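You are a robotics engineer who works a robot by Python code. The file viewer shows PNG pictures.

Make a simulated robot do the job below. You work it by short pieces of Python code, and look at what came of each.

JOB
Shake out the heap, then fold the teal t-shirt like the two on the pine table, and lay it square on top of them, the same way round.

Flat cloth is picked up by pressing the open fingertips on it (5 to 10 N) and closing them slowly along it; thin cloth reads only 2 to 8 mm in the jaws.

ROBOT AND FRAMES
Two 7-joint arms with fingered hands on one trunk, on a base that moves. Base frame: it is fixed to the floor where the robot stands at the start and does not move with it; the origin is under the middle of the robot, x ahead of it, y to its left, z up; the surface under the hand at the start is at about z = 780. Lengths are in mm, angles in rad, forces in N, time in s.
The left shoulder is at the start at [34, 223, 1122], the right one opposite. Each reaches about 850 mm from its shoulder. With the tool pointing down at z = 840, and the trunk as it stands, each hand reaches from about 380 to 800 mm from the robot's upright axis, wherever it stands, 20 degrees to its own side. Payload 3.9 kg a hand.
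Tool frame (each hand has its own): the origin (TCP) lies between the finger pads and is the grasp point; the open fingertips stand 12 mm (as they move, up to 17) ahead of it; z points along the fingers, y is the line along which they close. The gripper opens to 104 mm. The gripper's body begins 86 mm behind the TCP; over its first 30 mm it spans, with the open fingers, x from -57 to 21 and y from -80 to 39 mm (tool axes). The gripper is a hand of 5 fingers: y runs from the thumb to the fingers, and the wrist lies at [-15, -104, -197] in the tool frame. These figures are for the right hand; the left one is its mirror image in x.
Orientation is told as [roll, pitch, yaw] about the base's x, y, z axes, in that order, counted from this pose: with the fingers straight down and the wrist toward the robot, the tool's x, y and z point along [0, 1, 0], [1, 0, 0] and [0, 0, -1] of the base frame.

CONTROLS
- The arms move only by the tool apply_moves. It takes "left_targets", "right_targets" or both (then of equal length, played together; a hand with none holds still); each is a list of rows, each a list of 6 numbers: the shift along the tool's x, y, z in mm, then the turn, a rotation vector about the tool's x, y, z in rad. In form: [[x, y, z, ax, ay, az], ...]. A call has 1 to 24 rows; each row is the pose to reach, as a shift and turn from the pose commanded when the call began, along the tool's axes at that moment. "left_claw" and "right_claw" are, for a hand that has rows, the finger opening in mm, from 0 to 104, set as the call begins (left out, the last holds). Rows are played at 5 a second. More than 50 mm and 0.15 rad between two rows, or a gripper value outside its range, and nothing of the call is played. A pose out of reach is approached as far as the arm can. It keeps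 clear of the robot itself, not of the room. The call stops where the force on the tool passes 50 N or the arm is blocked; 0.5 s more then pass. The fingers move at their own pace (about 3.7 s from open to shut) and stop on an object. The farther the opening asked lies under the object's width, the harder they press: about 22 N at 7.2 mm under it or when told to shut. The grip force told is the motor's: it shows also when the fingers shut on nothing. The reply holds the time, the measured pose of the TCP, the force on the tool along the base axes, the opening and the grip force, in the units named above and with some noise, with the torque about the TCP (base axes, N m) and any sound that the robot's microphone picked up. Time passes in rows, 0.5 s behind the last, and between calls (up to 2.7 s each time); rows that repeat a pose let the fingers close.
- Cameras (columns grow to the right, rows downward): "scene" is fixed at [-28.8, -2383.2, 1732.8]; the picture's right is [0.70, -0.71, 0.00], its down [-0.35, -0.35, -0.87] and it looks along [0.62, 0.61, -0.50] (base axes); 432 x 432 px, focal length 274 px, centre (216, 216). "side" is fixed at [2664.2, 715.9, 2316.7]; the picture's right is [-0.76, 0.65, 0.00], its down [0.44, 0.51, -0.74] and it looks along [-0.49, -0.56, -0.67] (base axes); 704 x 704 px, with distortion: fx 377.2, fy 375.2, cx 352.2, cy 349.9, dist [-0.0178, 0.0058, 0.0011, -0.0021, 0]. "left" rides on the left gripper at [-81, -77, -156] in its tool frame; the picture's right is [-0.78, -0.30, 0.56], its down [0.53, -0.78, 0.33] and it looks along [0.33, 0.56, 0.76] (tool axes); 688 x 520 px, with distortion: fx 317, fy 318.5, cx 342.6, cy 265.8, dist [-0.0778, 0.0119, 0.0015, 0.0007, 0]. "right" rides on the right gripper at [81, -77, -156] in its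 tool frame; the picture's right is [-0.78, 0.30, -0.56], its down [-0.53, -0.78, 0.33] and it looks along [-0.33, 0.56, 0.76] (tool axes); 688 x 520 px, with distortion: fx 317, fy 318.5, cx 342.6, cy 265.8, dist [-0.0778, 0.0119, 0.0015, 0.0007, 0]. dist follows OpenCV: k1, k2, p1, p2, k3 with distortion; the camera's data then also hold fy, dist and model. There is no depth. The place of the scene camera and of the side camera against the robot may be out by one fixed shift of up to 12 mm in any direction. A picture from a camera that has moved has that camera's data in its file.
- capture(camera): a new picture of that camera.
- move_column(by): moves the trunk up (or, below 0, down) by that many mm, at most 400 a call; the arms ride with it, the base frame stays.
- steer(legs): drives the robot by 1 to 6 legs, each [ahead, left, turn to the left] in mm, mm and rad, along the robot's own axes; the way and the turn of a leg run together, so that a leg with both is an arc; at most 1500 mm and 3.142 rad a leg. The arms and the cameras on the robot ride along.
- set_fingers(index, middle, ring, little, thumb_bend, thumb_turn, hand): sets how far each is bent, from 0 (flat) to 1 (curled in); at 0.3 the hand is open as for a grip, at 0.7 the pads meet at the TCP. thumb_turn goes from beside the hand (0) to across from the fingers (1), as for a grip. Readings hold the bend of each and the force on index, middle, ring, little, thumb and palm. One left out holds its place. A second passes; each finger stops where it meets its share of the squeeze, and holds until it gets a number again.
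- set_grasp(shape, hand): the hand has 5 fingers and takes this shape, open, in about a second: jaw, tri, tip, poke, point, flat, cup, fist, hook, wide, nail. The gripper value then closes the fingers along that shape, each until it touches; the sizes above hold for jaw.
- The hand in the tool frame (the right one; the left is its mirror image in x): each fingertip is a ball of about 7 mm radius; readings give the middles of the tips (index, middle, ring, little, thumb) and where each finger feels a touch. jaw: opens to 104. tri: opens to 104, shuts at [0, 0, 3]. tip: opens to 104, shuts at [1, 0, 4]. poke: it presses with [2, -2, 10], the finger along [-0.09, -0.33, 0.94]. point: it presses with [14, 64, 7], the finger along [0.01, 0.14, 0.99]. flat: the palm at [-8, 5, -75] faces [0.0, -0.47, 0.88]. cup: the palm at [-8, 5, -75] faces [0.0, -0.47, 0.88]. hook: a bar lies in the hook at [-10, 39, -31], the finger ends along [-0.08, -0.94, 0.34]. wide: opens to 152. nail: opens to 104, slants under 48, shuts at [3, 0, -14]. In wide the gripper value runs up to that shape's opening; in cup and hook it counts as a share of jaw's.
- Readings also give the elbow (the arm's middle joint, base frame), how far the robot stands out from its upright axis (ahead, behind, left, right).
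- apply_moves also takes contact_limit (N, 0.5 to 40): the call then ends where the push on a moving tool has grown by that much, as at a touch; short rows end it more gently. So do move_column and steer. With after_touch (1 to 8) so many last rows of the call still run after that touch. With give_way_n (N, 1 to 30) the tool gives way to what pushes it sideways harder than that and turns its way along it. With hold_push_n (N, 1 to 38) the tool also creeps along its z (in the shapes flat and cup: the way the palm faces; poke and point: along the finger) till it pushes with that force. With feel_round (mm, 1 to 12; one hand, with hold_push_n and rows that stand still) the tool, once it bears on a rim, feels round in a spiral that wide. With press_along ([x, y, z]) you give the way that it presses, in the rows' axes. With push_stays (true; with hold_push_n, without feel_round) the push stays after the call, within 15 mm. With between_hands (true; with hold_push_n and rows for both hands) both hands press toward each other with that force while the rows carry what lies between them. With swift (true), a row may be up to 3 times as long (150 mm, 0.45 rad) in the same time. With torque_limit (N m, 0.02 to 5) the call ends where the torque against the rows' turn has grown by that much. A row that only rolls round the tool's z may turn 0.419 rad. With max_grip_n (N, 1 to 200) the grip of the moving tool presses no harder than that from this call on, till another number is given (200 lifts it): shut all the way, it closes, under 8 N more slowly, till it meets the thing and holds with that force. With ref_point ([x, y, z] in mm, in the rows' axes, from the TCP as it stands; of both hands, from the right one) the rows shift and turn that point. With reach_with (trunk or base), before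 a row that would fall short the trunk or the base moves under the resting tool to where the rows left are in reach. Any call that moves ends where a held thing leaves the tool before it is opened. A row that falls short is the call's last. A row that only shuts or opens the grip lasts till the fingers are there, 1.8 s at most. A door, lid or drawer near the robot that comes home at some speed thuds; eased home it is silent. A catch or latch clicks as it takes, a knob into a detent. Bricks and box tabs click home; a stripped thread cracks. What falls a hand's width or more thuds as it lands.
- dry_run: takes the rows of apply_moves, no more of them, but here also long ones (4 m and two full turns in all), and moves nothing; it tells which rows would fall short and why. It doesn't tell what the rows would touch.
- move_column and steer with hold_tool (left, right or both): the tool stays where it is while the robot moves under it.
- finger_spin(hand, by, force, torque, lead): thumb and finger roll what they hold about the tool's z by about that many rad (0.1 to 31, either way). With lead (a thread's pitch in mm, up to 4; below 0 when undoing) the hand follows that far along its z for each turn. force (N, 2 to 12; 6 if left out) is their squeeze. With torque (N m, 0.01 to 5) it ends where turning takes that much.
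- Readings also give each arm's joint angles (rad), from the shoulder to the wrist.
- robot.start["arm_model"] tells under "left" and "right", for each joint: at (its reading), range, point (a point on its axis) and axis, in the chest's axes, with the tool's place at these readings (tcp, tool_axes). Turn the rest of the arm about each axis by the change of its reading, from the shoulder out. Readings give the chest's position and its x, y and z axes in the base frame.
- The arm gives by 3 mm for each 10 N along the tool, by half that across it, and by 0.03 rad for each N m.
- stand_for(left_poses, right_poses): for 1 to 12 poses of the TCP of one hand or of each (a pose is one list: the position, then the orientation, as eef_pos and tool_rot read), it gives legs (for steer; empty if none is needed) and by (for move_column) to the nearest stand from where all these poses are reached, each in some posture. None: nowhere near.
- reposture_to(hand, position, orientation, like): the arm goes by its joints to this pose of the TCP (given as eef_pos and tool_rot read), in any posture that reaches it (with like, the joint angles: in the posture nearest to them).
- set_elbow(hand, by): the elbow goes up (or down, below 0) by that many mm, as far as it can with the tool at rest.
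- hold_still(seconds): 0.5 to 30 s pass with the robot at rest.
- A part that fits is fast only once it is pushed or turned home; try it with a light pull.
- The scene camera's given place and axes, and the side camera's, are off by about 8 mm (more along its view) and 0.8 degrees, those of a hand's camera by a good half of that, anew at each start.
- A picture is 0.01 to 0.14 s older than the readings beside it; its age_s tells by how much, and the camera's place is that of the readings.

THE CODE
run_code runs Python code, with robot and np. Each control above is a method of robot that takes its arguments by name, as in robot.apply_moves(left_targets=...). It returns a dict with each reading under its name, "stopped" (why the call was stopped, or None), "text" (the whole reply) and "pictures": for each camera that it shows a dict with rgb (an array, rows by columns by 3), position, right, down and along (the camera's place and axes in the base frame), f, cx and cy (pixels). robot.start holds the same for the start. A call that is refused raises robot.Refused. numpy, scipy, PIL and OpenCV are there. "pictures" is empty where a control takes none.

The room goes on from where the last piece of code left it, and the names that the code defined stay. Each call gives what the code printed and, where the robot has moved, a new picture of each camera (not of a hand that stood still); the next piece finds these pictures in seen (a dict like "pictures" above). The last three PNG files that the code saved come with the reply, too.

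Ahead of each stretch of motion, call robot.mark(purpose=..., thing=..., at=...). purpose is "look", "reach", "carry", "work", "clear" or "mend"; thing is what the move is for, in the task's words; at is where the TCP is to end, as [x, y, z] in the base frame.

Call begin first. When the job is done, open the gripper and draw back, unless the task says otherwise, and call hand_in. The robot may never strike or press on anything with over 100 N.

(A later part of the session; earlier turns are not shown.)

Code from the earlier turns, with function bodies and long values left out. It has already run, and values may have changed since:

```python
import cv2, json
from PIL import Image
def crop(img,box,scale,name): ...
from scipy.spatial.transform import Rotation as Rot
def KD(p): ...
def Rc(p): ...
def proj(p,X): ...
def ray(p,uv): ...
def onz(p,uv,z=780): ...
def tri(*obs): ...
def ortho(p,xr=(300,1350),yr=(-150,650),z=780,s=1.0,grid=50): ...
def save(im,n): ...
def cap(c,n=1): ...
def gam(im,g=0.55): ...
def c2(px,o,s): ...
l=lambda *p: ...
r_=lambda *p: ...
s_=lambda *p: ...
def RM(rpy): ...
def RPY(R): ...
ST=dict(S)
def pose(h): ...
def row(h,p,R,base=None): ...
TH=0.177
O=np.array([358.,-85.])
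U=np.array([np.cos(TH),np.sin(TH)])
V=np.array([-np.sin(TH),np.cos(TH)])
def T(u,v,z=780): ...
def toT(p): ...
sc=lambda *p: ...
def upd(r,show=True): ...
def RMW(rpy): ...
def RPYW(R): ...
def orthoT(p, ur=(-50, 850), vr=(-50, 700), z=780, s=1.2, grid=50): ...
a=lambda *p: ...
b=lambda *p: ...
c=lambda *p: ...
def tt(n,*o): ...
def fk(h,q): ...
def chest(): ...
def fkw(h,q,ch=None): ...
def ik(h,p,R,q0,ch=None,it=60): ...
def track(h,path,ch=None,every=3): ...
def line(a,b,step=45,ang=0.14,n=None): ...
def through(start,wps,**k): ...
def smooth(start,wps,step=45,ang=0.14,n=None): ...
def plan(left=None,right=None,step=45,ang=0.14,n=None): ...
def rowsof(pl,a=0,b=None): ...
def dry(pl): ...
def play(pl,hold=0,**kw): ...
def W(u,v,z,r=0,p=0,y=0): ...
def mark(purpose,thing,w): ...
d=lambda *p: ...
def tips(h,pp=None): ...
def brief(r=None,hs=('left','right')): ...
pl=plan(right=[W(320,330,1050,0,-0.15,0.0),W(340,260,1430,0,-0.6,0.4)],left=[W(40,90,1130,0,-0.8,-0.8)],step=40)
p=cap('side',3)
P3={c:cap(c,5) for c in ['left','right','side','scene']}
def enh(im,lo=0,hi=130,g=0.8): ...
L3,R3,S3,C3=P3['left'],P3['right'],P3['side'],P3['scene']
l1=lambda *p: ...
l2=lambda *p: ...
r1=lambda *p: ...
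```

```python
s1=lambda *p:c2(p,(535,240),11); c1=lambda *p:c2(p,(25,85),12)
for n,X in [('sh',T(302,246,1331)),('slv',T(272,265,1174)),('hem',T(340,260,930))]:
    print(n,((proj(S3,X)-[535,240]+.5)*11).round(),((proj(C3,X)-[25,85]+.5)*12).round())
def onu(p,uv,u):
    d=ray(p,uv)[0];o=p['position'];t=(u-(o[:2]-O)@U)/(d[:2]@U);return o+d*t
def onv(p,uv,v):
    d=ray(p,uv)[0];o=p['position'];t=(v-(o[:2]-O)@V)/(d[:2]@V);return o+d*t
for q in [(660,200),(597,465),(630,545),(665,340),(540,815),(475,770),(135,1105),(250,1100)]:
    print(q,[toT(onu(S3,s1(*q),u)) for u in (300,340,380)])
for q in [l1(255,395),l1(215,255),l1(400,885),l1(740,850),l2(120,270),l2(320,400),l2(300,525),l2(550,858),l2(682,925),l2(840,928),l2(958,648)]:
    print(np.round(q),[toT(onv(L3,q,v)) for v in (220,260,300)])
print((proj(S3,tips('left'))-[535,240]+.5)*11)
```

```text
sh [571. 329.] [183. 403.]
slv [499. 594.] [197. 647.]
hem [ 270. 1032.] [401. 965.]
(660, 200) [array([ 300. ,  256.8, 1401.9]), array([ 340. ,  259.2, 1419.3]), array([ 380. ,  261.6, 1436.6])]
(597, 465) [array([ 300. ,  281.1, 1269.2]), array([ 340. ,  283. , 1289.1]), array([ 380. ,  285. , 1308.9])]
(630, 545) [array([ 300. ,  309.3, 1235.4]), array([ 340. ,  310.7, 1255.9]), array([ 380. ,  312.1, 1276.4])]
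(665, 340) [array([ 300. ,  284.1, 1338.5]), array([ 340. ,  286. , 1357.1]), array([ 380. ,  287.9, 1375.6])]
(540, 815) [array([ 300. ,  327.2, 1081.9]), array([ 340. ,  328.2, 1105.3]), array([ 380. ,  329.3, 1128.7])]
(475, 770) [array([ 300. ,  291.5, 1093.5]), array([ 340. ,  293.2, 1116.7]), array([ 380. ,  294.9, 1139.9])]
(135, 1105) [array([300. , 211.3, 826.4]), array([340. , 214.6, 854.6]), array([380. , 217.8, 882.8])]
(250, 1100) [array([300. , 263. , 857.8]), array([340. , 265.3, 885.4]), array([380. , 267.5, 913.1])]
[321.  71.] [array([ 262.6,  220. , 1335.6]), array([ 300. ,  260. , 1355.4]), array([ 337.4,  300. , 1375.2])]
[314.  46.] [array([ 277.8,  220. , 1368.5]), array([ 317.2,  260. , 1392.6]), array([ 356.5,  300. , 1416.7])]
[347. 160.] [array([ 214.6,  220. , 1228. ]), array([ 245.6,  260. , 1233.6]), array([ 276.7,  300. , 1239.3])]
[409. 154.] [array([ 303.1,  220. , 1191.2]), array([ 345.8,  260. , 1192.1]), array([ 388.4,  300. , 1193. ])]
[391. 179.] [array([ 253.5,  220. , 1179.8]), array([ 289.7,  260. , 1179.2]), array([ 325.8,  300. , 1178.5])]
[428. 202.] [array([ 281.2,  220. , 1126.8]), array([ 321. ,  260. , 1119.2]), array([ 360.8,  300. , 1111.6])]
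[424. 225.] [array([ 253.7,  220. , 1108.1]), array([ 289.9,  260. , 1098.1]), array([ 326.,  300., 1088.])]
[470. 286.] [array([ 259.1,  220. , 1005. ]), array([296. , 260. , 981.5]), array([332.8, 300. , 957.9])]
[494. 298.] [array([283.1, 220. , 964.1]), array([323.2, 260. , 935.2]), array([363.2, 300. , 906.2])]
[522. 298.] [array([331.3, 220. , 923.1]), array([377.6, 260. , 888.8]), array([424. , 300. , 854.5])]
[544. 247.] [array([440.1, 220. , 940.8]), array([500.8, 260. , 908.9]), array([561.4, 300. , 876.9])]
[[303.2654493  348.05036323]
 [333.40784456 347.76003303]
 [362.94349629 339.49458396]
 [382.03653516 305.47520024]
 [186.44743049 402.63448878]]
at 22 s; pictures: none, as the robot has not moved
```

```python
tt('A',(L3,l1(335,435)),(R3,r1(490,392)))
tt('back armhole',(L3,l1(432,368)),(R3,r1(545,592)))
tt('sleeve bulge',(L3,l1(400,885)),(R3,r1(142,652)))
tt('sleeve ridge',(L3,l1(450,590)),(R3,r1(290,610)))
def epi(p1,uv,p2,dr=(200,700)):
    d=ray(p1,uv)[0];return proj(p2,p1['position']+np.outer(np.linspace(*dr,200),d))
im=np.array(Image.open('r1.png'))
for k,q in enumerate([(335,435),(260,350),(345,650),(400,885),(575,1048),(740,850),(450,590),(255,395)]):
    e=(epi(L3,l1(*q),R3,(350,620))-[80,300]+.5)*4
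    cv2.polylines(im,[e.astype(np.int32)],False,(255,0,0),1)
    for j in range(0,200,22):
        if 0<e[j,0]<1280 and 0<e[j,1]<880: cv2.putText(im,'%d:%d'%(k,350+270*j/199),tuple(e[j].astype(int)),0,.4,(0,0,255),1)
save(im,'r1e.png')
```

```text
A [ 302.4  245.6 1330.9] [2.1, 2.1]
back armhole [ 329.1  229.8 1329.1] [4.4, 4.4]
sleeve bulge [ 265.5  250.4 1225.6] [23.3, 23.3]
sleeve ridge [ 297.5  233.  1279.7] [7.3, 7.3]
at 22 s; pictures: r1e.png
```

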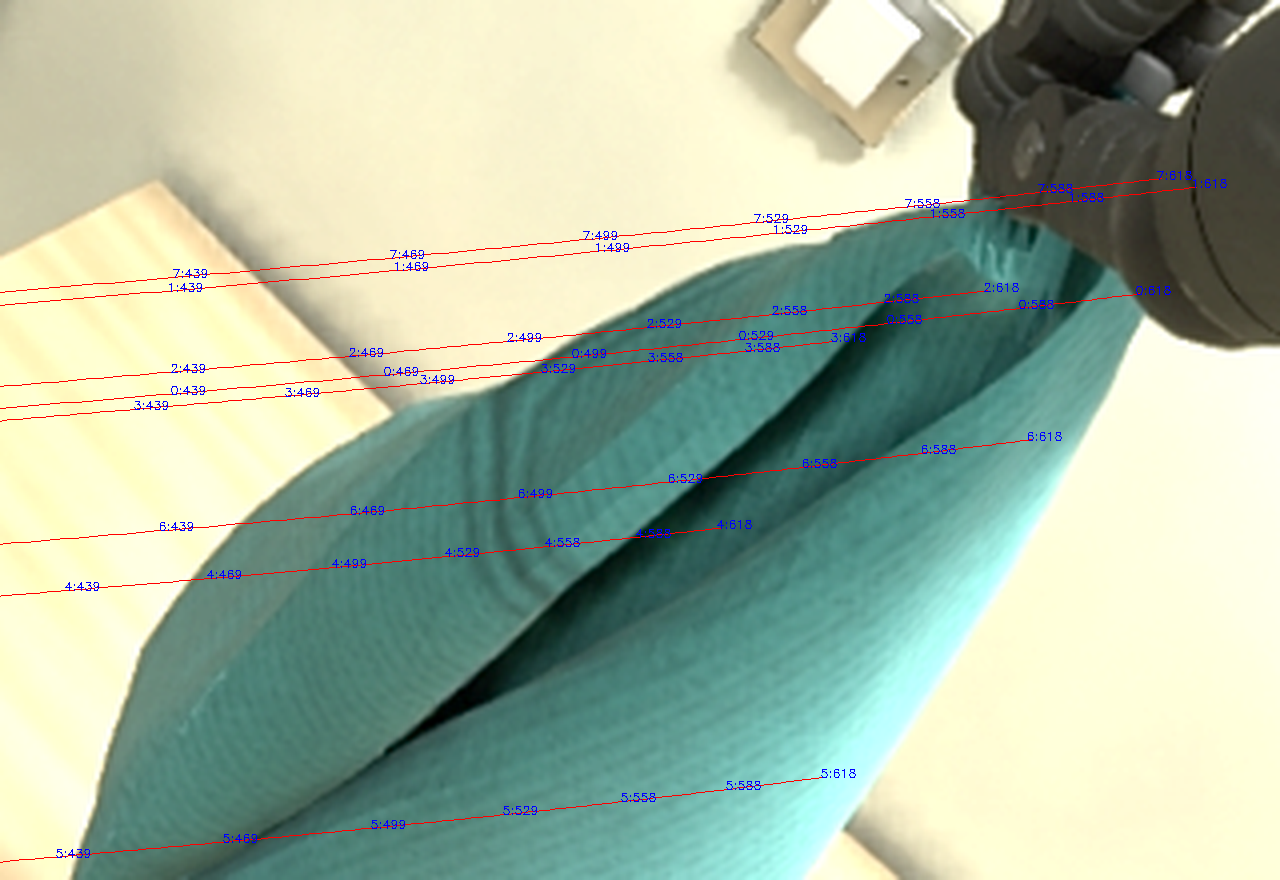

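```python
RT=Rot.from_euler('z',TH).as_matrix()
def AX(z,y=None,x=None):
    z=np.array(z,float);z/=np.linalg.norm(z)
    if y is not None:
        y=np.array(y,float);y-=z*(y@z);y/=np.linalg.norm(y);x=np.cross(y,z)
    else:
        x=np.array(x,float);x-=z*(x@z);x/=np.linalg.norm(x);y=np.cross(z,x)
    return RT@np.c_[x,y,z]
Rg=AX((0.9,0.4,-0.25),x=(0,0,-1));pg=T(316,253,1336)
pre=(pg-75*Rg[:,2],Rg)
pl=plan(left=[pre]);dry(pl);track('left',pl['left'],every=4)
mark('reach','shoulder of the teal t-shirt',pg)
r=play(pl,left_claw=66)
P4={c:cap(c,3) for c in ['left','right']}
crop(enh(P4['left']['rgb'],0,160),(200,120,520,440),3.5,'l1.png')
```

```text
11 rows: ['every row is in reach']
left 0 [  60.  101. 1152.] err 0 0.0 q [ 0.69  0.64  0.35  2.31  1.49 -1.41  0.13] elb [-148. -112.  919.] wr [-104.  -40. 1210.]
left 4 [ 136.  150. 1233.] err 0 0.0 q [ 1.09  0.55 -0.05  2.23  1.11 -1.44  0.92] elb [-120.  -25.  989.] wr [ -22.   -3. 1275.]
left 8 [ 212.  199. 1314.] err 0 0.0 q [ 1.41  0.28 -0.28  2.01  0.79 -1.62  1.53] elb [ -39.   42. 1064.] wr [  68.   31. 1348.]
left 10 [ 250.  224. 1354.] err 0 0.0 q [ 1.54  0.13 -0.33  1.83  0.66 -1.68  1.78] elb [  10.   59. 1104.] wr [ 114.   49. 1388.]
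t 25.5 base [ 277.5 -287.6] 0.045 chest [ 283.4 -293.  1124.5]
left [ 249.9  221.8 1355.5] [-1.32  0.    0.41] F [0.9, 0.6, 0.7] w 66.4 0.1 [0.1, 0.1, 0.0, 0.0, 0.0, 0.1] elb [ -17.   54. 1117.] q [ 1.58  0.21 -0.42  1.84  0.74 -1.62  1.87]
right [ 340.1  261.3 1430.1] [ 0.   -0.6   0.39] F [-0.1, 0.2, -1.0] w 0.0 21.8 [0.0, 0.1, 0.0, 0.0, 0.0, 0.0] elb [ 616.   -2. 1311.] q [ 2.3   0.44 -1.11  1.26 -1.86  1.36 -2.58]
at 26 s; pictures: scene, left, side, l1.png
```

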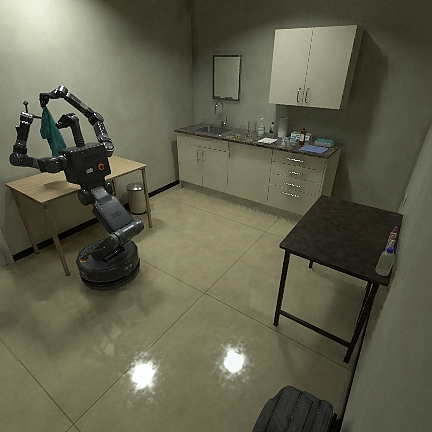

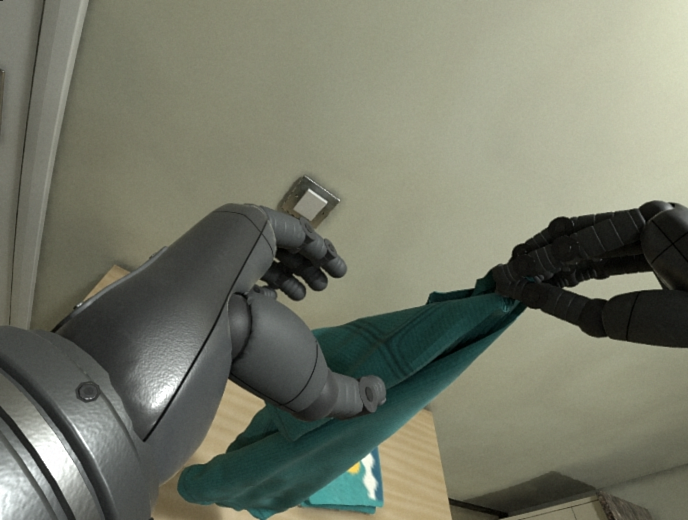

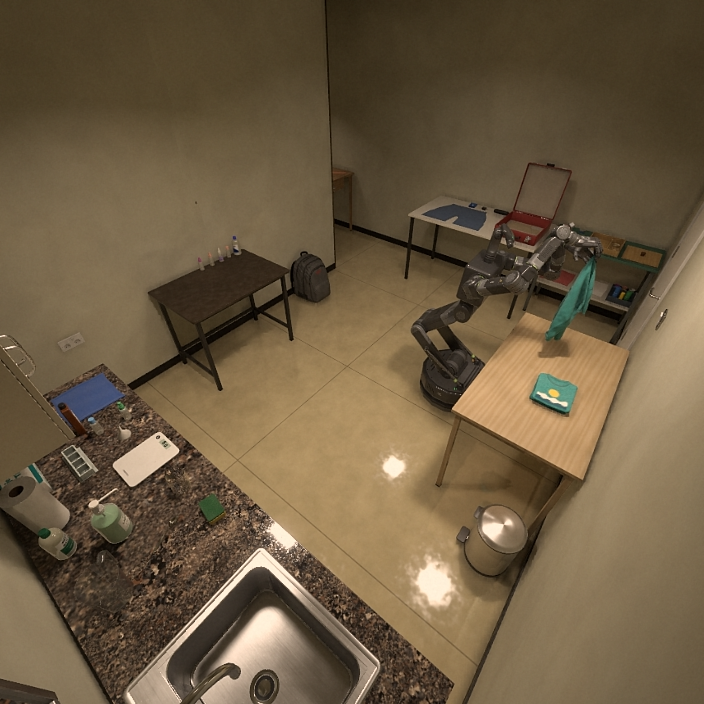

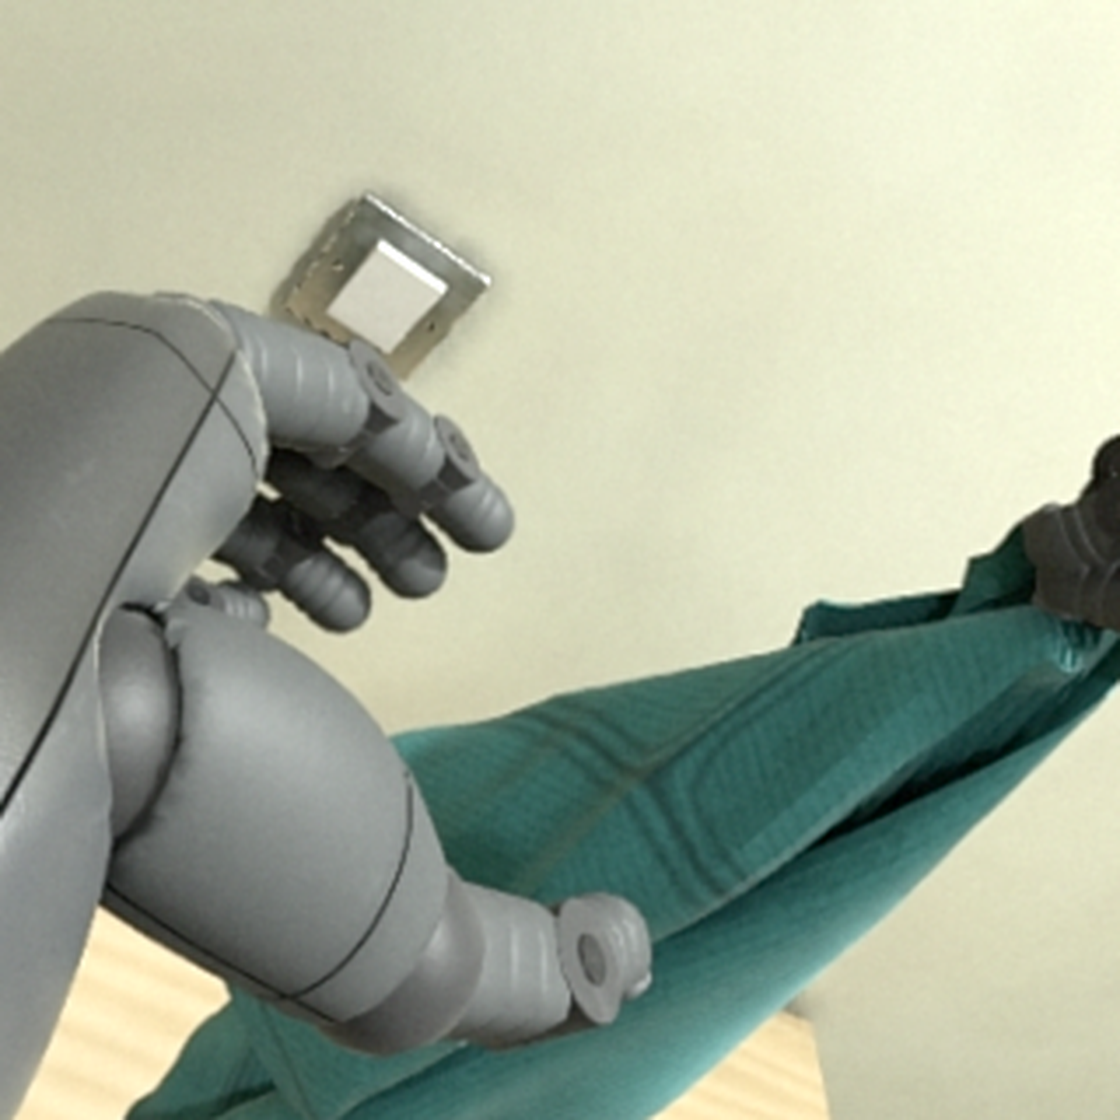

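```python
L4=P4['left'];e4=lambda *p:c2(p,(200,120),3.5)
XA=tt('A',(L3,l1(335,435)),(R3,r1(490,392)),(L4,e4(632,777)))
tt('A',(R3,r1(490,392)),(L4,e4(632,777)))
XB=tt('back armhole',(L3,l1(432,368)),(R3,r1(545,592)),(L4,e4(730,885)))
tt('back armhole',(R3,r1(545,592)),(L4,e4(730,885)))
XC=tt('far armhole',(L3,l1(335,580)),(L4,e4(555,700)))
XN=tt('neck pt',(L3,l1(255,395)),(L4,e4(820,602)))
tt('collar bit',(L3,l1(212,255)),(L4,e4(972,560)))
tt('seam',(L3,l1(258,350)),(L4,e4(780,670)))
for X in (XA,XB,XC,XN): print(((X-pg)@Rg).round())
print(ST['left_fingertips'])
```

```text
A [ 302.2  246.9 1331.2] [1.3, 3.2, 2.1]
A [ 303.3  248.5 1328.9] [2.4, 2.4]
back armhole [ 329.6  231.4 1330.1] [3.4, 5.6, 2.6]
back armhole [ 331.5  231.4 1328.2] [3.9, 3.9]
far armhole [ 299.   279.7 1311.6] [2.9, 2.9]
neck pt [ 330.2  291.5 1371.1] [0.6, 0.6]
collar bit [ 338.4  281.8 1406.2] [0.4, 0.4]
seam [ 313.1  262.6 1367.2] [0.6, 0.6]
[  8.   0. -13.]
[  5. -25.   5.]
[25. 31.  1.]
[-41.  29.  19.]
[[-6.5, 40.8, 3.9], [11.4, 40.1, 3.8], [26.7, 40.5, 0.5], [42.8, 42.4, -11.6], [-0.9, -40.3, 2.7]]
at 26 s; pictures: none, as the robot has not moved
```

```python
pg2=pg+Rg@np.array([2,2,0.])
mark('reach','shoulder of the teal t-shirt',pg2)
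r=play(plan(left=[(pg2,Rg)],step=26))
p=cap('left',1);crop(enh(p['rgb'],0,160),(200,160,520,480),3,'l0.png')
r=play({'left':[(pg2,Rg)]*12},left_claw=0)
P5={c:cap(c,3) for c in ['left','right']}
crop(enh(P5['left']['rgb'],0,160),(200,160,520,480),3,'l1.png')
crop(enh(P5['right']['rgb']),(80,250,400,520),3.5,'r1.png')
```

```text
t 26.6 base [ 277.5 -287.6] 0.045 chest [ 283.9 -293.2 1125.2]
left [ 315.3  254.7 1334. ] [-1.32  0.    0.41] F [0.8, 0.3, 0.5] w 66.4 0.1 [0.1, 0.1, 0.0, 0.0, 0.1, 0.0] elb [ -15.   54. 1137.] q [ 1.65  0.22 -0.69  1.73  0.71 -1.4   2.03]
right [ 340.5  260.9 1430.2] [ 0.   -0.6   0.39] F [-0.1, -0.5, -0.6] w 0.0 21.9 [0.0, 0.0, 0.0, 0.0, 0.0, 0.0] elb [ 616.   -2. 1311.] q [ 2.29  0.44 -1.11  1.26 -1.86  1.36 -2.58]
t 29.9 base [ 277.5 -287.6] 0.045 chest [ 283.8 -293.1 1125.1]
left [ 314.2  254.8 1334.2] [-1.32  0.    0.43] F [0.6, 0.1, 0.7] w 0.0 22.1 [0.0, 0.0, 0.0, 0.0, 0.0, 0.0] elb [ -15.   54. 1137.] q [ 1.65  0.22 -0.69  1.73  0.7  -1.41  2.04]
right [ 340.5  261.3 1430. ] [ 0.   -0.6   0.39] F [-0.3, 0.2, -0.7] w 0.0 21.9 [0.0, 0.0, 0.1, 0.1, 0.1, 0.1] elb [ 616.   -2. 1311.] q [ 2.29  0.44 -1.11  1.26 -1.86  1.35 -2.58]
at 30 s; pictures: scene, left, side, l0.png, l1.png, r1.png
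```

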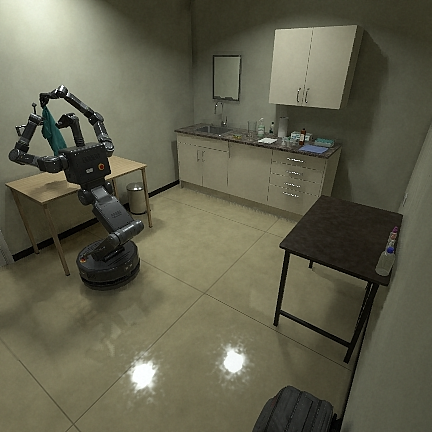

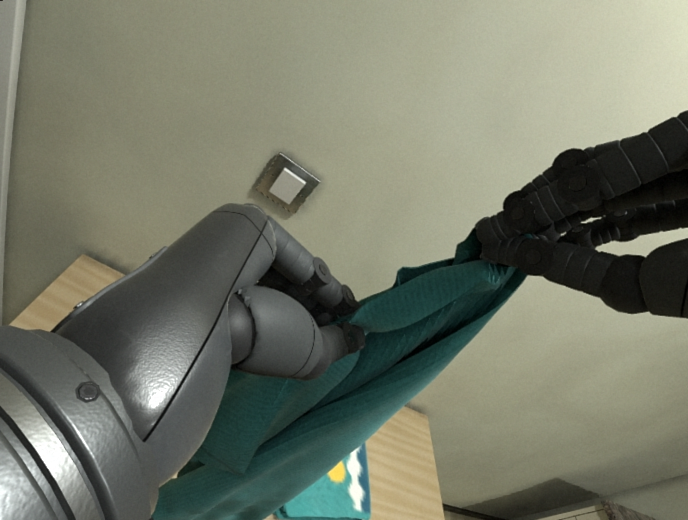

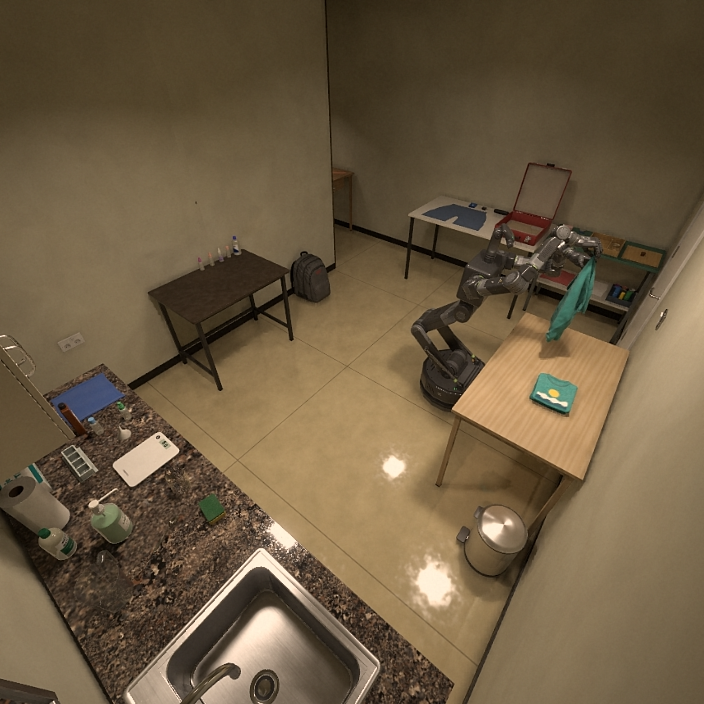

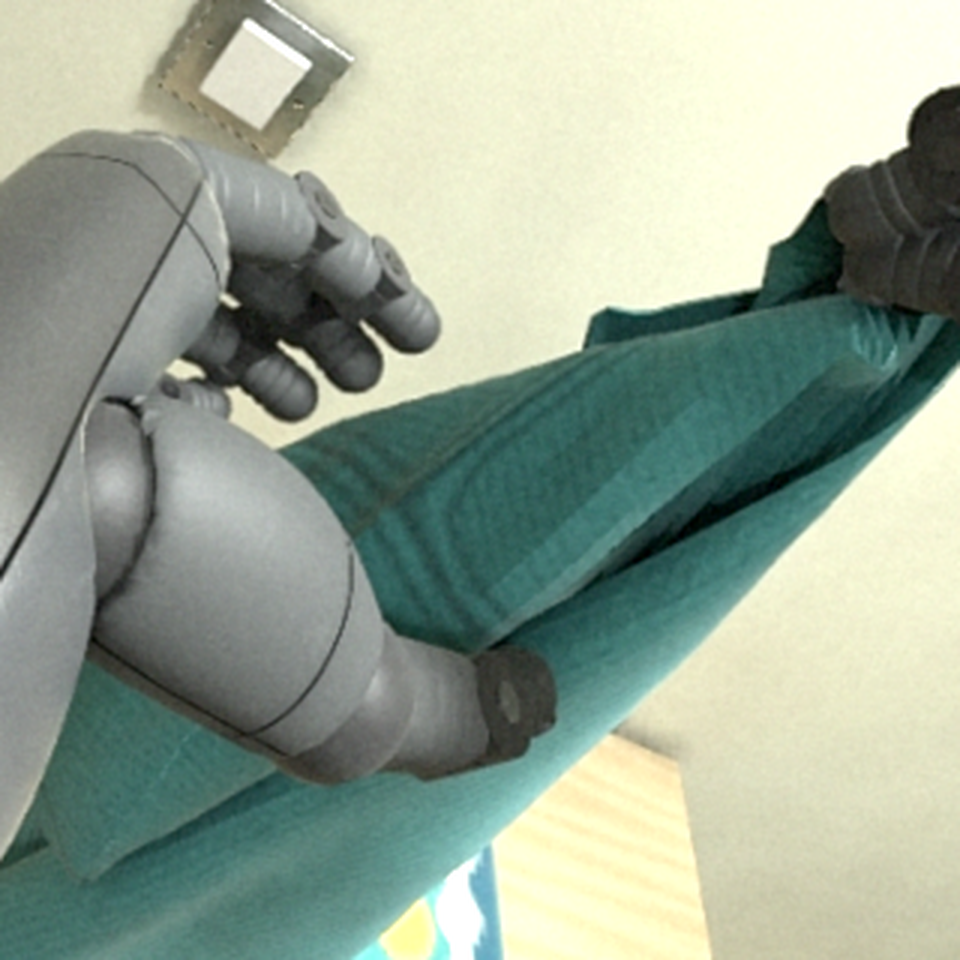

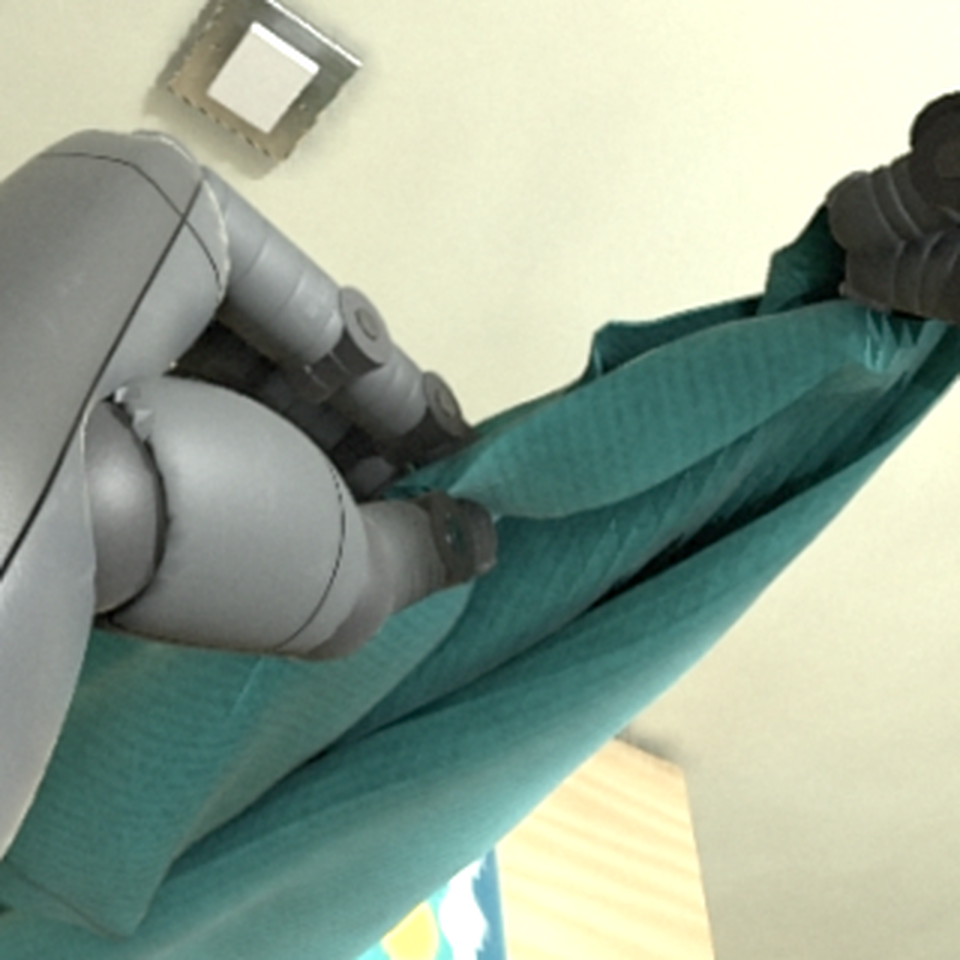

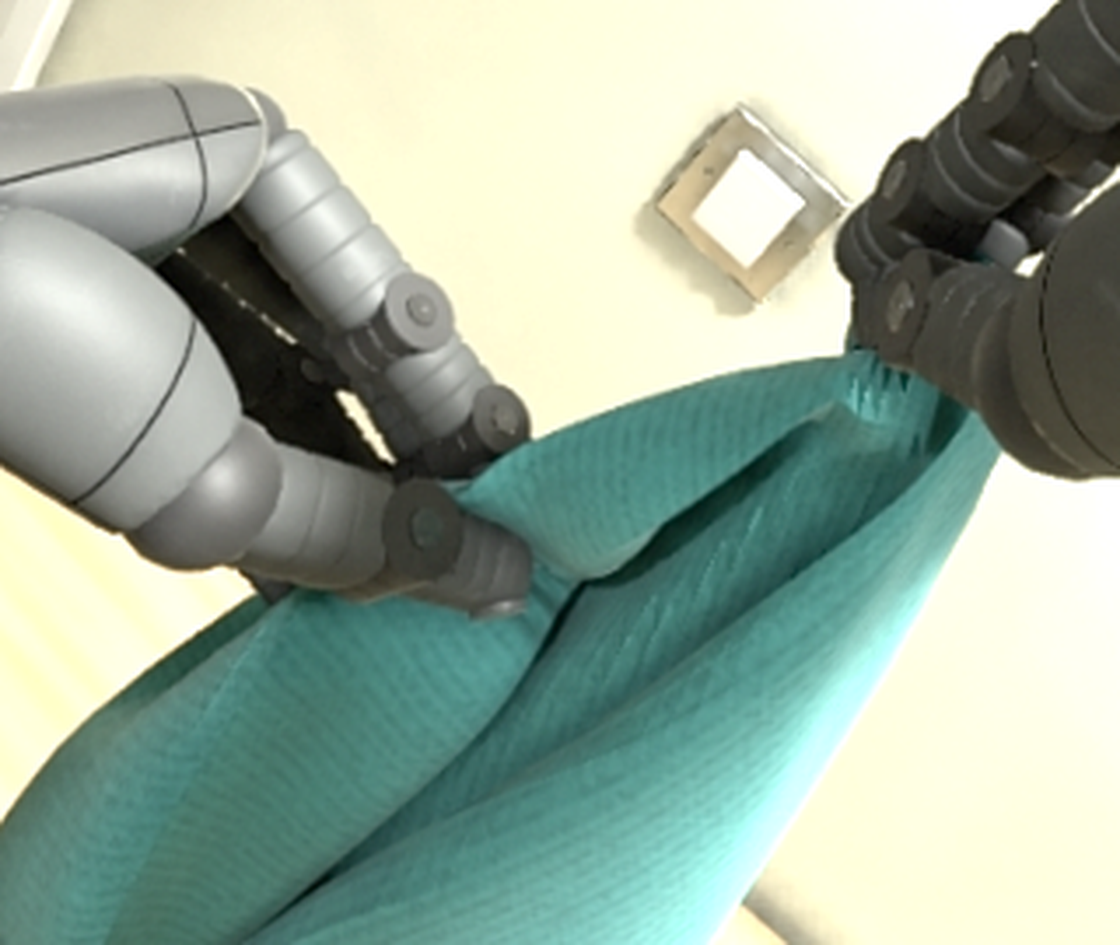

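```python
pr=pose('right');plft=pose('left')
pl=plan(right=[W(400,225,1435,0,-0.65,0.5),W(540,130,1300,0,-0.75,0.7),W(560,110,1200,0,-0.8,0.8)],left=[(T(300,255,1345),plft[1]),W(250,290,1430,0,-0.55,-0.7)],step=35,ang=0.11)
pl={'right':[pr]*3+pl['right'],'left':[plft]*3+pl['left']}
dry(pl);track('right',pl['right'],every=5);track('left',pl['left'],every=5)
mark('reach','other shoulder of the teal t-shirt',pl['right'][-1])
r=play(pl,right_claw=70)
```

```text
18 rows: ['right hand would fall short: row 16, 17, 18 (row 16: joint 7 at its end (1 is at the shoulder); short by 9.0 mm and 0.017 rad; another posture of the arm reaches the last pose; with reach_with the robot looks for a place from which the rows are in reach)']
right 0 [ 340.  261. 1430.] err 0 0.0 q [ 2.29  0.43 -1.12  1.26 -1.87  1.35 -2.58] elb [ 618.    0. 1310.] wr [ 431.   85. 1534.]
right 5 [ 408.  220. 1434.] err 0 0.0 q [ 2.25  0.66 -1.    1.44 -1.73  1.35 -2.7 ] elb [ 684.  -20. 1282.] wr [ 521.   50. 1527.]
right 10 [ 502.  158. 1366.] err 0 0.0 q [ 2.03  1.08 -0.83  1.79 -1.48  1.24 -2.82] elb [ 783.  -83. 1195.] wr [ 6.360e+02 -1.000e+00  1.447e+03]
right 15 [ 553.  118. 1252.] err 3 0.01 q [ 1.11  0.78  0.34  2.08 -1.6   1.67 -3.  ] elb [ 751.  -50. 1022.] wr [ 707.  -29. 1321.]
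right 16 [ 558.  113. 1226.] err 15 0.06 q [ 1.09  0.59  0.46  2.13 -1.65  1.85 -3.  ] elb [748. -61. 996.] wr [ 706.  -27. 1294.]
right 17 [ 560.  110. 1200.] err 27 0.1 q [ 1.    0.55  0.5   2.18 -1.62  1.85 -3.  ] elb [741. -68. 973.] wr [ 702.  -27. 1271.]
left 0 [ 314.  255. 1334.] err 0 0.0 q [ 1.65  0.23 -0.69  1.73  0.71 -1.41  2.03] elb [ -14.   55. 1136.] wr [ 180.   79. 1368.]
left 5 [ 281.  258. 1370.] err 0 0.0 q [ 1.76  0.3  -0.66  1.6   0.9  -1.35  1.67] elb [ -36.   45. 1171.] wr [ 138.   92. 1414.]
left 10 [ 257.  266. 1409.] err 0 0.0 q [ 1.94  0.3  -0.68  1.31  1.14 -1.32  0.98] elb [ -35.   32. 1227.] wr [ 107.  117. 1481.]
left 15 [ 249.  281. 1428.] err 0 0.0 q [ 2.1   0.2  -0.72  0.96  1.28 -1.35  0.29] elb [  -3.   18. 1277.] wr [ 107.  142. 1531.]
left 17 [ 250.  290. 1430.] err 0 0.0 q [ 2.16  0.15 -0.74  0.81  1.31 -1.36  0.01] elb [  16.   12. 1294.] wr [ 115.  153. 1544.]
['right hand out of reach, approached as far as the arm can: row 16 (row 16: joint 7 at its end (1 is at the shoulder); short by 9.0 mm and 0.017 rad)']
t 36.8 base [ 277.5 -287.6] 0.045 chest [ 284.6 -293.1 1124.1]
left [ 248.2  281.7 1427.3] [-0.23 -0.58 -0.49] F [0.3, -0.1, -0.9] w 0.0 21.8 [0.1, 0.0, 0.0, 0.0, 0.0, 0.0] elb [  -6.   17. 1275.] q [ 2.1   0.2  -0.72  0.96  1.28 -1.35  0.29]
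right [ 549.3  121.  1261.1] [ 0.01 -0.77  0.74] F [-0.3, 0.3, -0.2] w 71.6 0.0 [0.0, 0.0, 0.1, 0.1, 0.0, 0.0] elb [ 732.  -28. 1030.] q [ 1.16  0.79  0.3   2.05 -1.6   1.66 -3.  ]
at 37 s; pictures: scene, right, left, side
```

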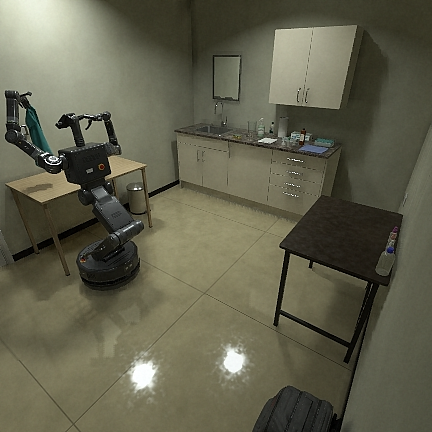

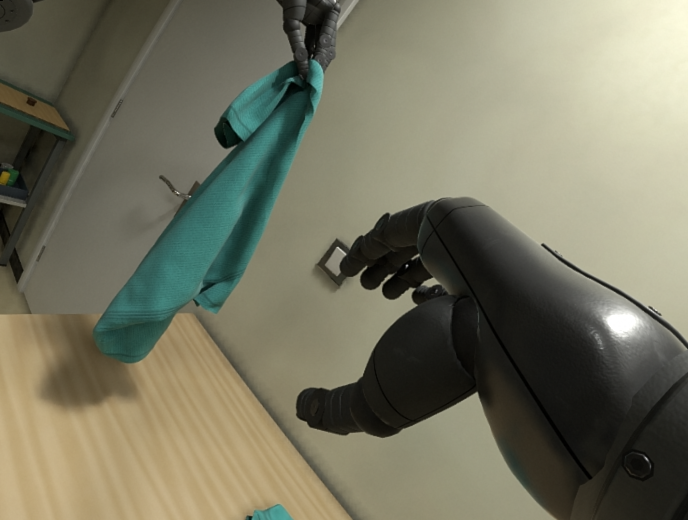

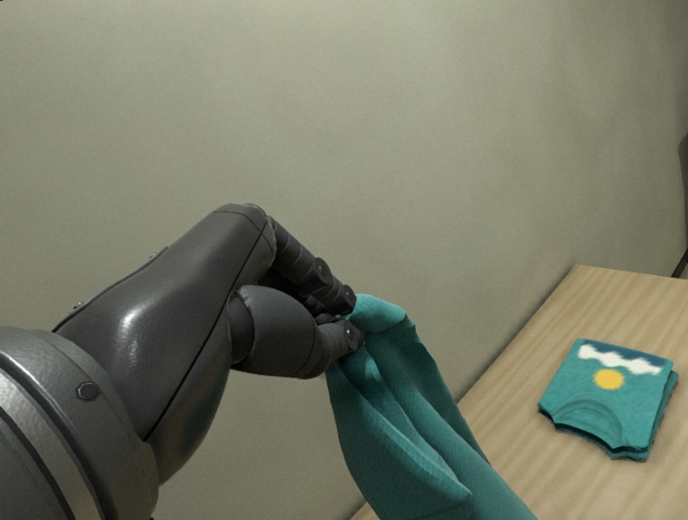

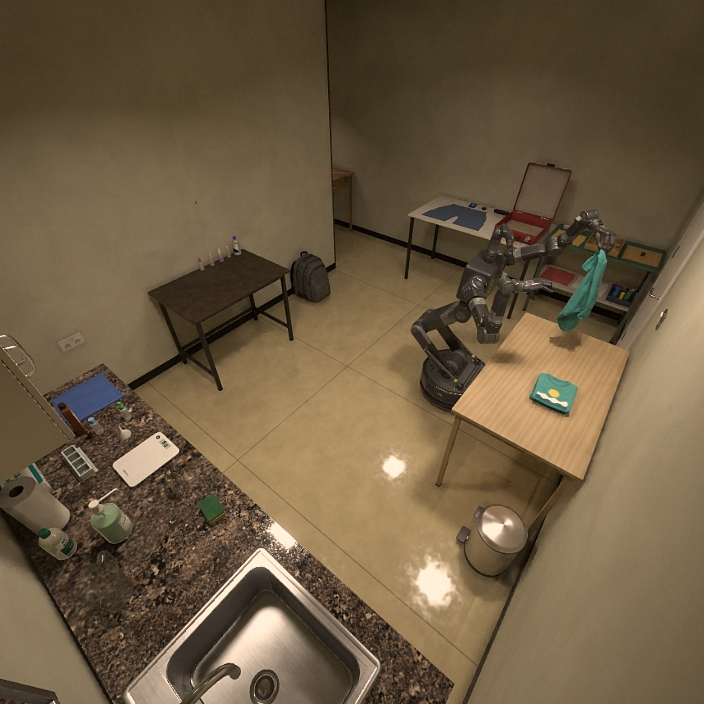

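```python
P6={c:cap(c,5) for c in ['left','right','side','scene']}
L6,R6,S6=P6['left'],P6['right'],P6['side']
crop(enh(R6['rgb'],0,190),(170,50,340,330),4.5,'r1.png')
crop(enh(L6['rgb'],0,190),(310,280,550,520),4.5,'l1.png')
crop(enh(S6['rgb'],0,200),(545,235,625,345),10,'s1.png')
```

```text
at 38 s; pictures: r1.png, l1.png, s1.png
```

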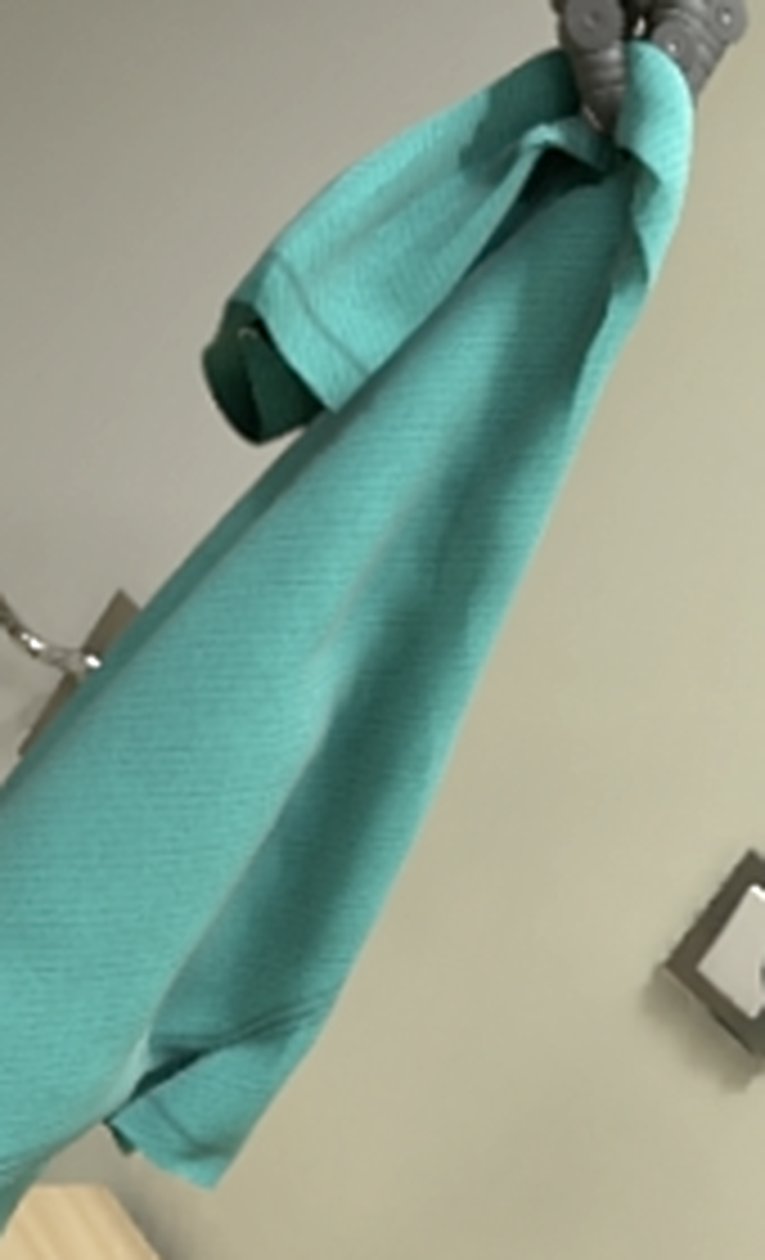

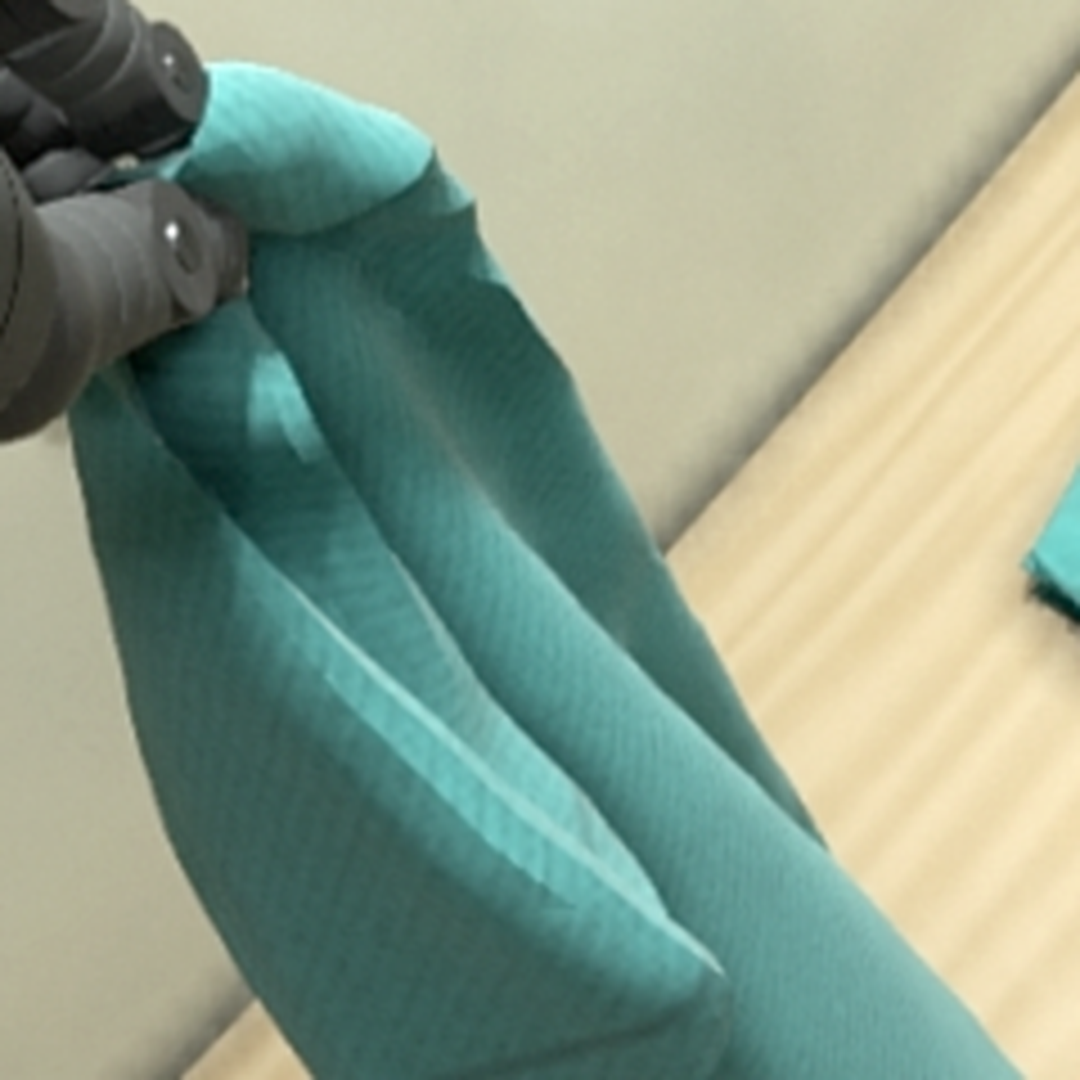

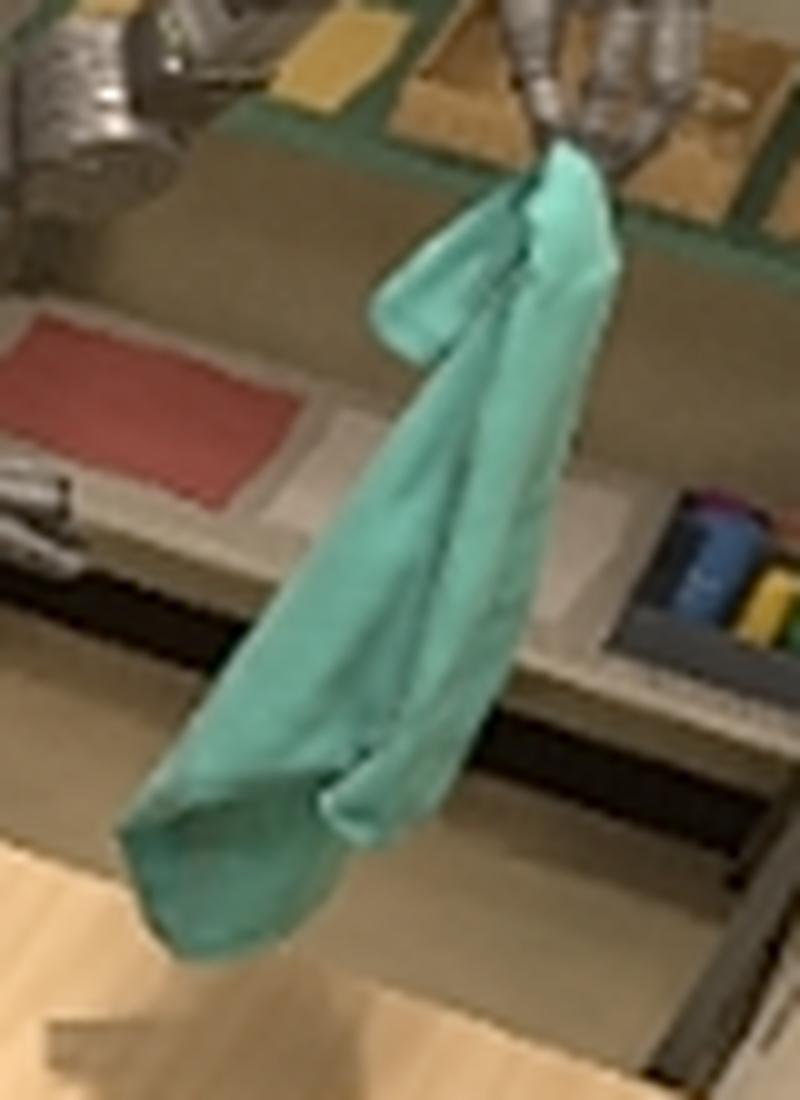

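```python
def dry(pl):
    n=len(next(iter(pl.values())));idx=np.unique(np.linspace(0,n-1,min(n,24)).round().astype(int))
    t=robot.dry_run(**rowsof({h:[p[i] for i in idx] for h,p in pl.items()}))['text'].split('\n')
    t=[x for x in t if 'fingertips at the last' not in x]
    ok=t[0].startswith('every row is in reach')
    print(n,'rows:',t);return ok
pl=plan(left=[W(250,285,1425,0,-0.4,-1.75)],ang=0.11)
track('left',pl['left'],every=4)
if dry(pl):
    mark('work','teal t-shirt: turn its other shoulder to the right hand',pl['left'][-1])
    r=play(pl,hold=2)
    P7={c:cap(c,4) for c in ['left','right','side']}
    L7,R7,S7=P7['left'],P7['right'],P7['side']
    crop(enh(R7['rgb'],0,190),(150,50,340,330),4.5,'r1.png')
    crop(enh(L7['rgb'],0,190),(290,260,550,520),4,'l1.png')
    crop(enh(S7['rgb'],0,200),(545,235,625,345),10,'s1.png')
```

```text
left 0 [ 248.  282. 1427.] err 0 0.0 q [ 2.11  0.18 -0.68  0.87  1.36 -1.35  0.13] elb [   2.   19. 1277.] wr [  95.  157. 1531.]
left 4 [ 249.  283. 1426.] err 13 0.01 q [ 2.23  0.05 -0.56  0.33  1.6  -1.52 -0.51] elb [  73.  -24. 1345.] wr [  68.  214. 1533.]
left 5 [ 249.  284. 1426.] err 27 0.02 q [ 2.22  0.05 -0.55  0.33  1.63 -1.58 -0.58] elb [  71.  -21. 1342.] wr [  64.  219. 1527.]
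left 6 [ 249.  284. 1426.] err 42 0.03 q [ 2.2   0.05 -0.53  0.33  1.66 -1.65 -0.65] elb [  70.  -18. 1339.] wr [  62.  224. 1521.]
left 7 [ 250.  284. 1426.] err 56 0.04 q [ 2.19  0.05 -0.51  0.33  1.69 -1.71 -0.71] elb [  69.  -16. 1337.] wr [  60.  227. 1517.]
left 8 [ 250.  284. 1425.] err 70 0.05 q [ 2.18  0.05 -0.48  0.33  1.71 -1.78 -0.76] elb [  68.  -15. 1335.] wr [  58.  230. 1514.]
left 9 [ 250.  285. 1425.] err 84 0.07 q [ 2.18  0.05 -0.46  0.33  1.72 -1.85 -0.81] elb [  66.  -14. 1334.] wr [  57.  232. 1511.]
left 10 [ 250.  285. 1425.] err 98 0.09 q [ 2.17  0.05 -0.43  0.33  1.72 -1.92 -0.86] elb [  65.  -13. 1333.] wr [  55.  234. 1509.]
11 rows: ['left hand would fall short: row 5, 6, 7, 8, 9, 10, 11 (row 5: the arm is stretched; short by 1.0 mm and 0.087 rad; no clear posture reaches the last pose from here; it does with the base 200.0 mm ahead and 0.0 to the left and the trunk moved by 150.0; with reach_with the robot looks for a place from which the rows are in reach)']
at 38 s; pictures: scene, side
```

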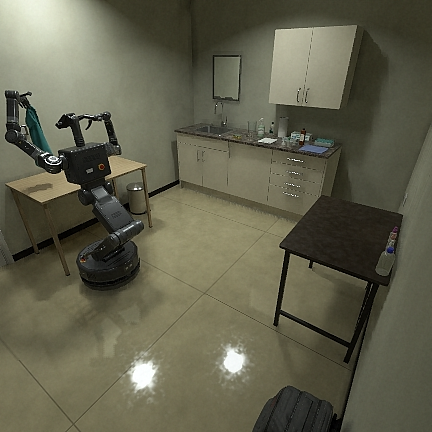

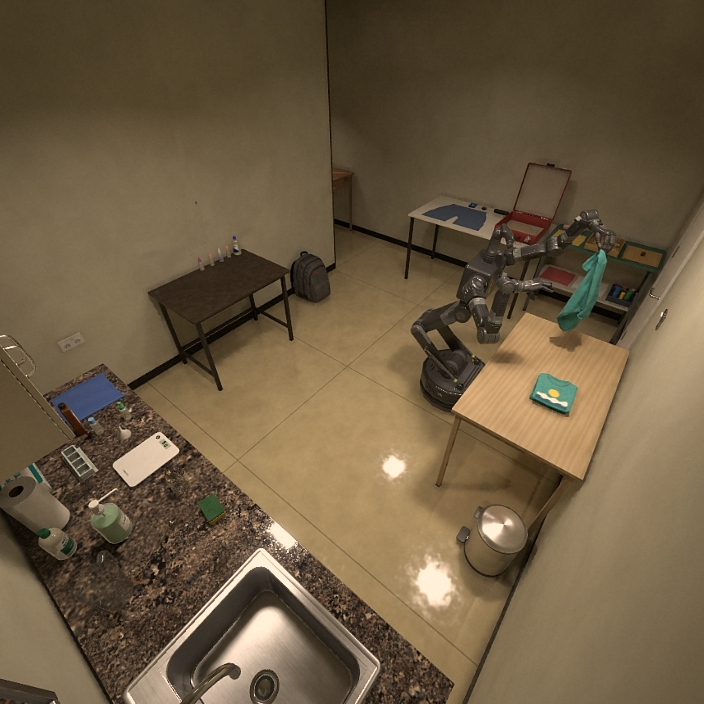

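```python
pl=plan(left=[W(240,175,1385,0,-0.45,-1.7)],ang=0.11)
track('left',pl['left'],every=4)
if dry(pl):
    mark('work','teal t-shirt: turn its other shoulder to the right hand',pl['left'][-1])
    r=play(pl,hold=1)
    P7={c:cap(c,4) for c in ['left','right','side']}
    L7,R7,S7=P7['left'],P7['right'],P7['side']
    crop(enh(R7['rgb'],0,190),(60,30,300,330),4.2,'r1.png')
    crop(enh(L7['rgb'],0,190),(290,260,550,520),4,'l1.png')
    crop(enh(S7['rgb'],0,200),(525,235,605,345),10,'s1.png')
```

```text
left 0 [ 247.  272. 1424.] err 0 0.0 q [ 2.08  0.21 -0.68  0.96  1.35 -1.36  0.19] elb [  -7.   20. 1270.] wr [  94.  146. 1526.]
left 4 [ 244.  233. 1408.] err 0 0.0 q [ 2.05  0.2  -0.56  0.87  1.61 -1.51 -0.19] elb [  -4.   25. 1262.] wr [  61.  170. 1520.]
left 8 [ 242.  194. 1393.] err 0 0.0 q [ 2.08  0.13 -0.48  0.65  1.8  -1.75 -0.53] elb [  18.   23. 1274.] wr [  56.  200. 1517.]
left 10 [ 240.  175. 1385.] err 0 0.0 q [ 2.13  0.08 -0.46  0.51  1.86 -1.9  -0.7 ] elb [  34.   18. 1287.] wr [  64.  213. 1517.]
11 rows: ['every row is in reach']
t 41.2 base [ 277.5 -287.6] 0.045 chest [ 284.8 -293.1 1124.1]
left [ 240.2  174.  1385.8] [ 0.   -0.45 -1.71] F [0.2, 0.1, -0.9] w 0.0 22.0 [0.1, 0.1, 0.0, 0.1, 0.0, 0.0] elb [  35.   16. 1289.] q [ 2.14  0.06 -0.43  0.49  1.82 -1.91 -0.7 ]
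right [ 549.4  120.2 1260.8] [ 0.01 -0.77  0.74] F [-0.1, -0.2, 0.1] w 71.6 0.0 [0.1, 0.1, 0.0, 0.0, 0.0, 0.0] elb [ 732.  -28. 1030.] q [ 1.15  0.79  0.3   2.05 -1.59  1.66 -3.  ]
at 42 s; pictures: scene, left, side, r1.png, l1.png, s1.png
```

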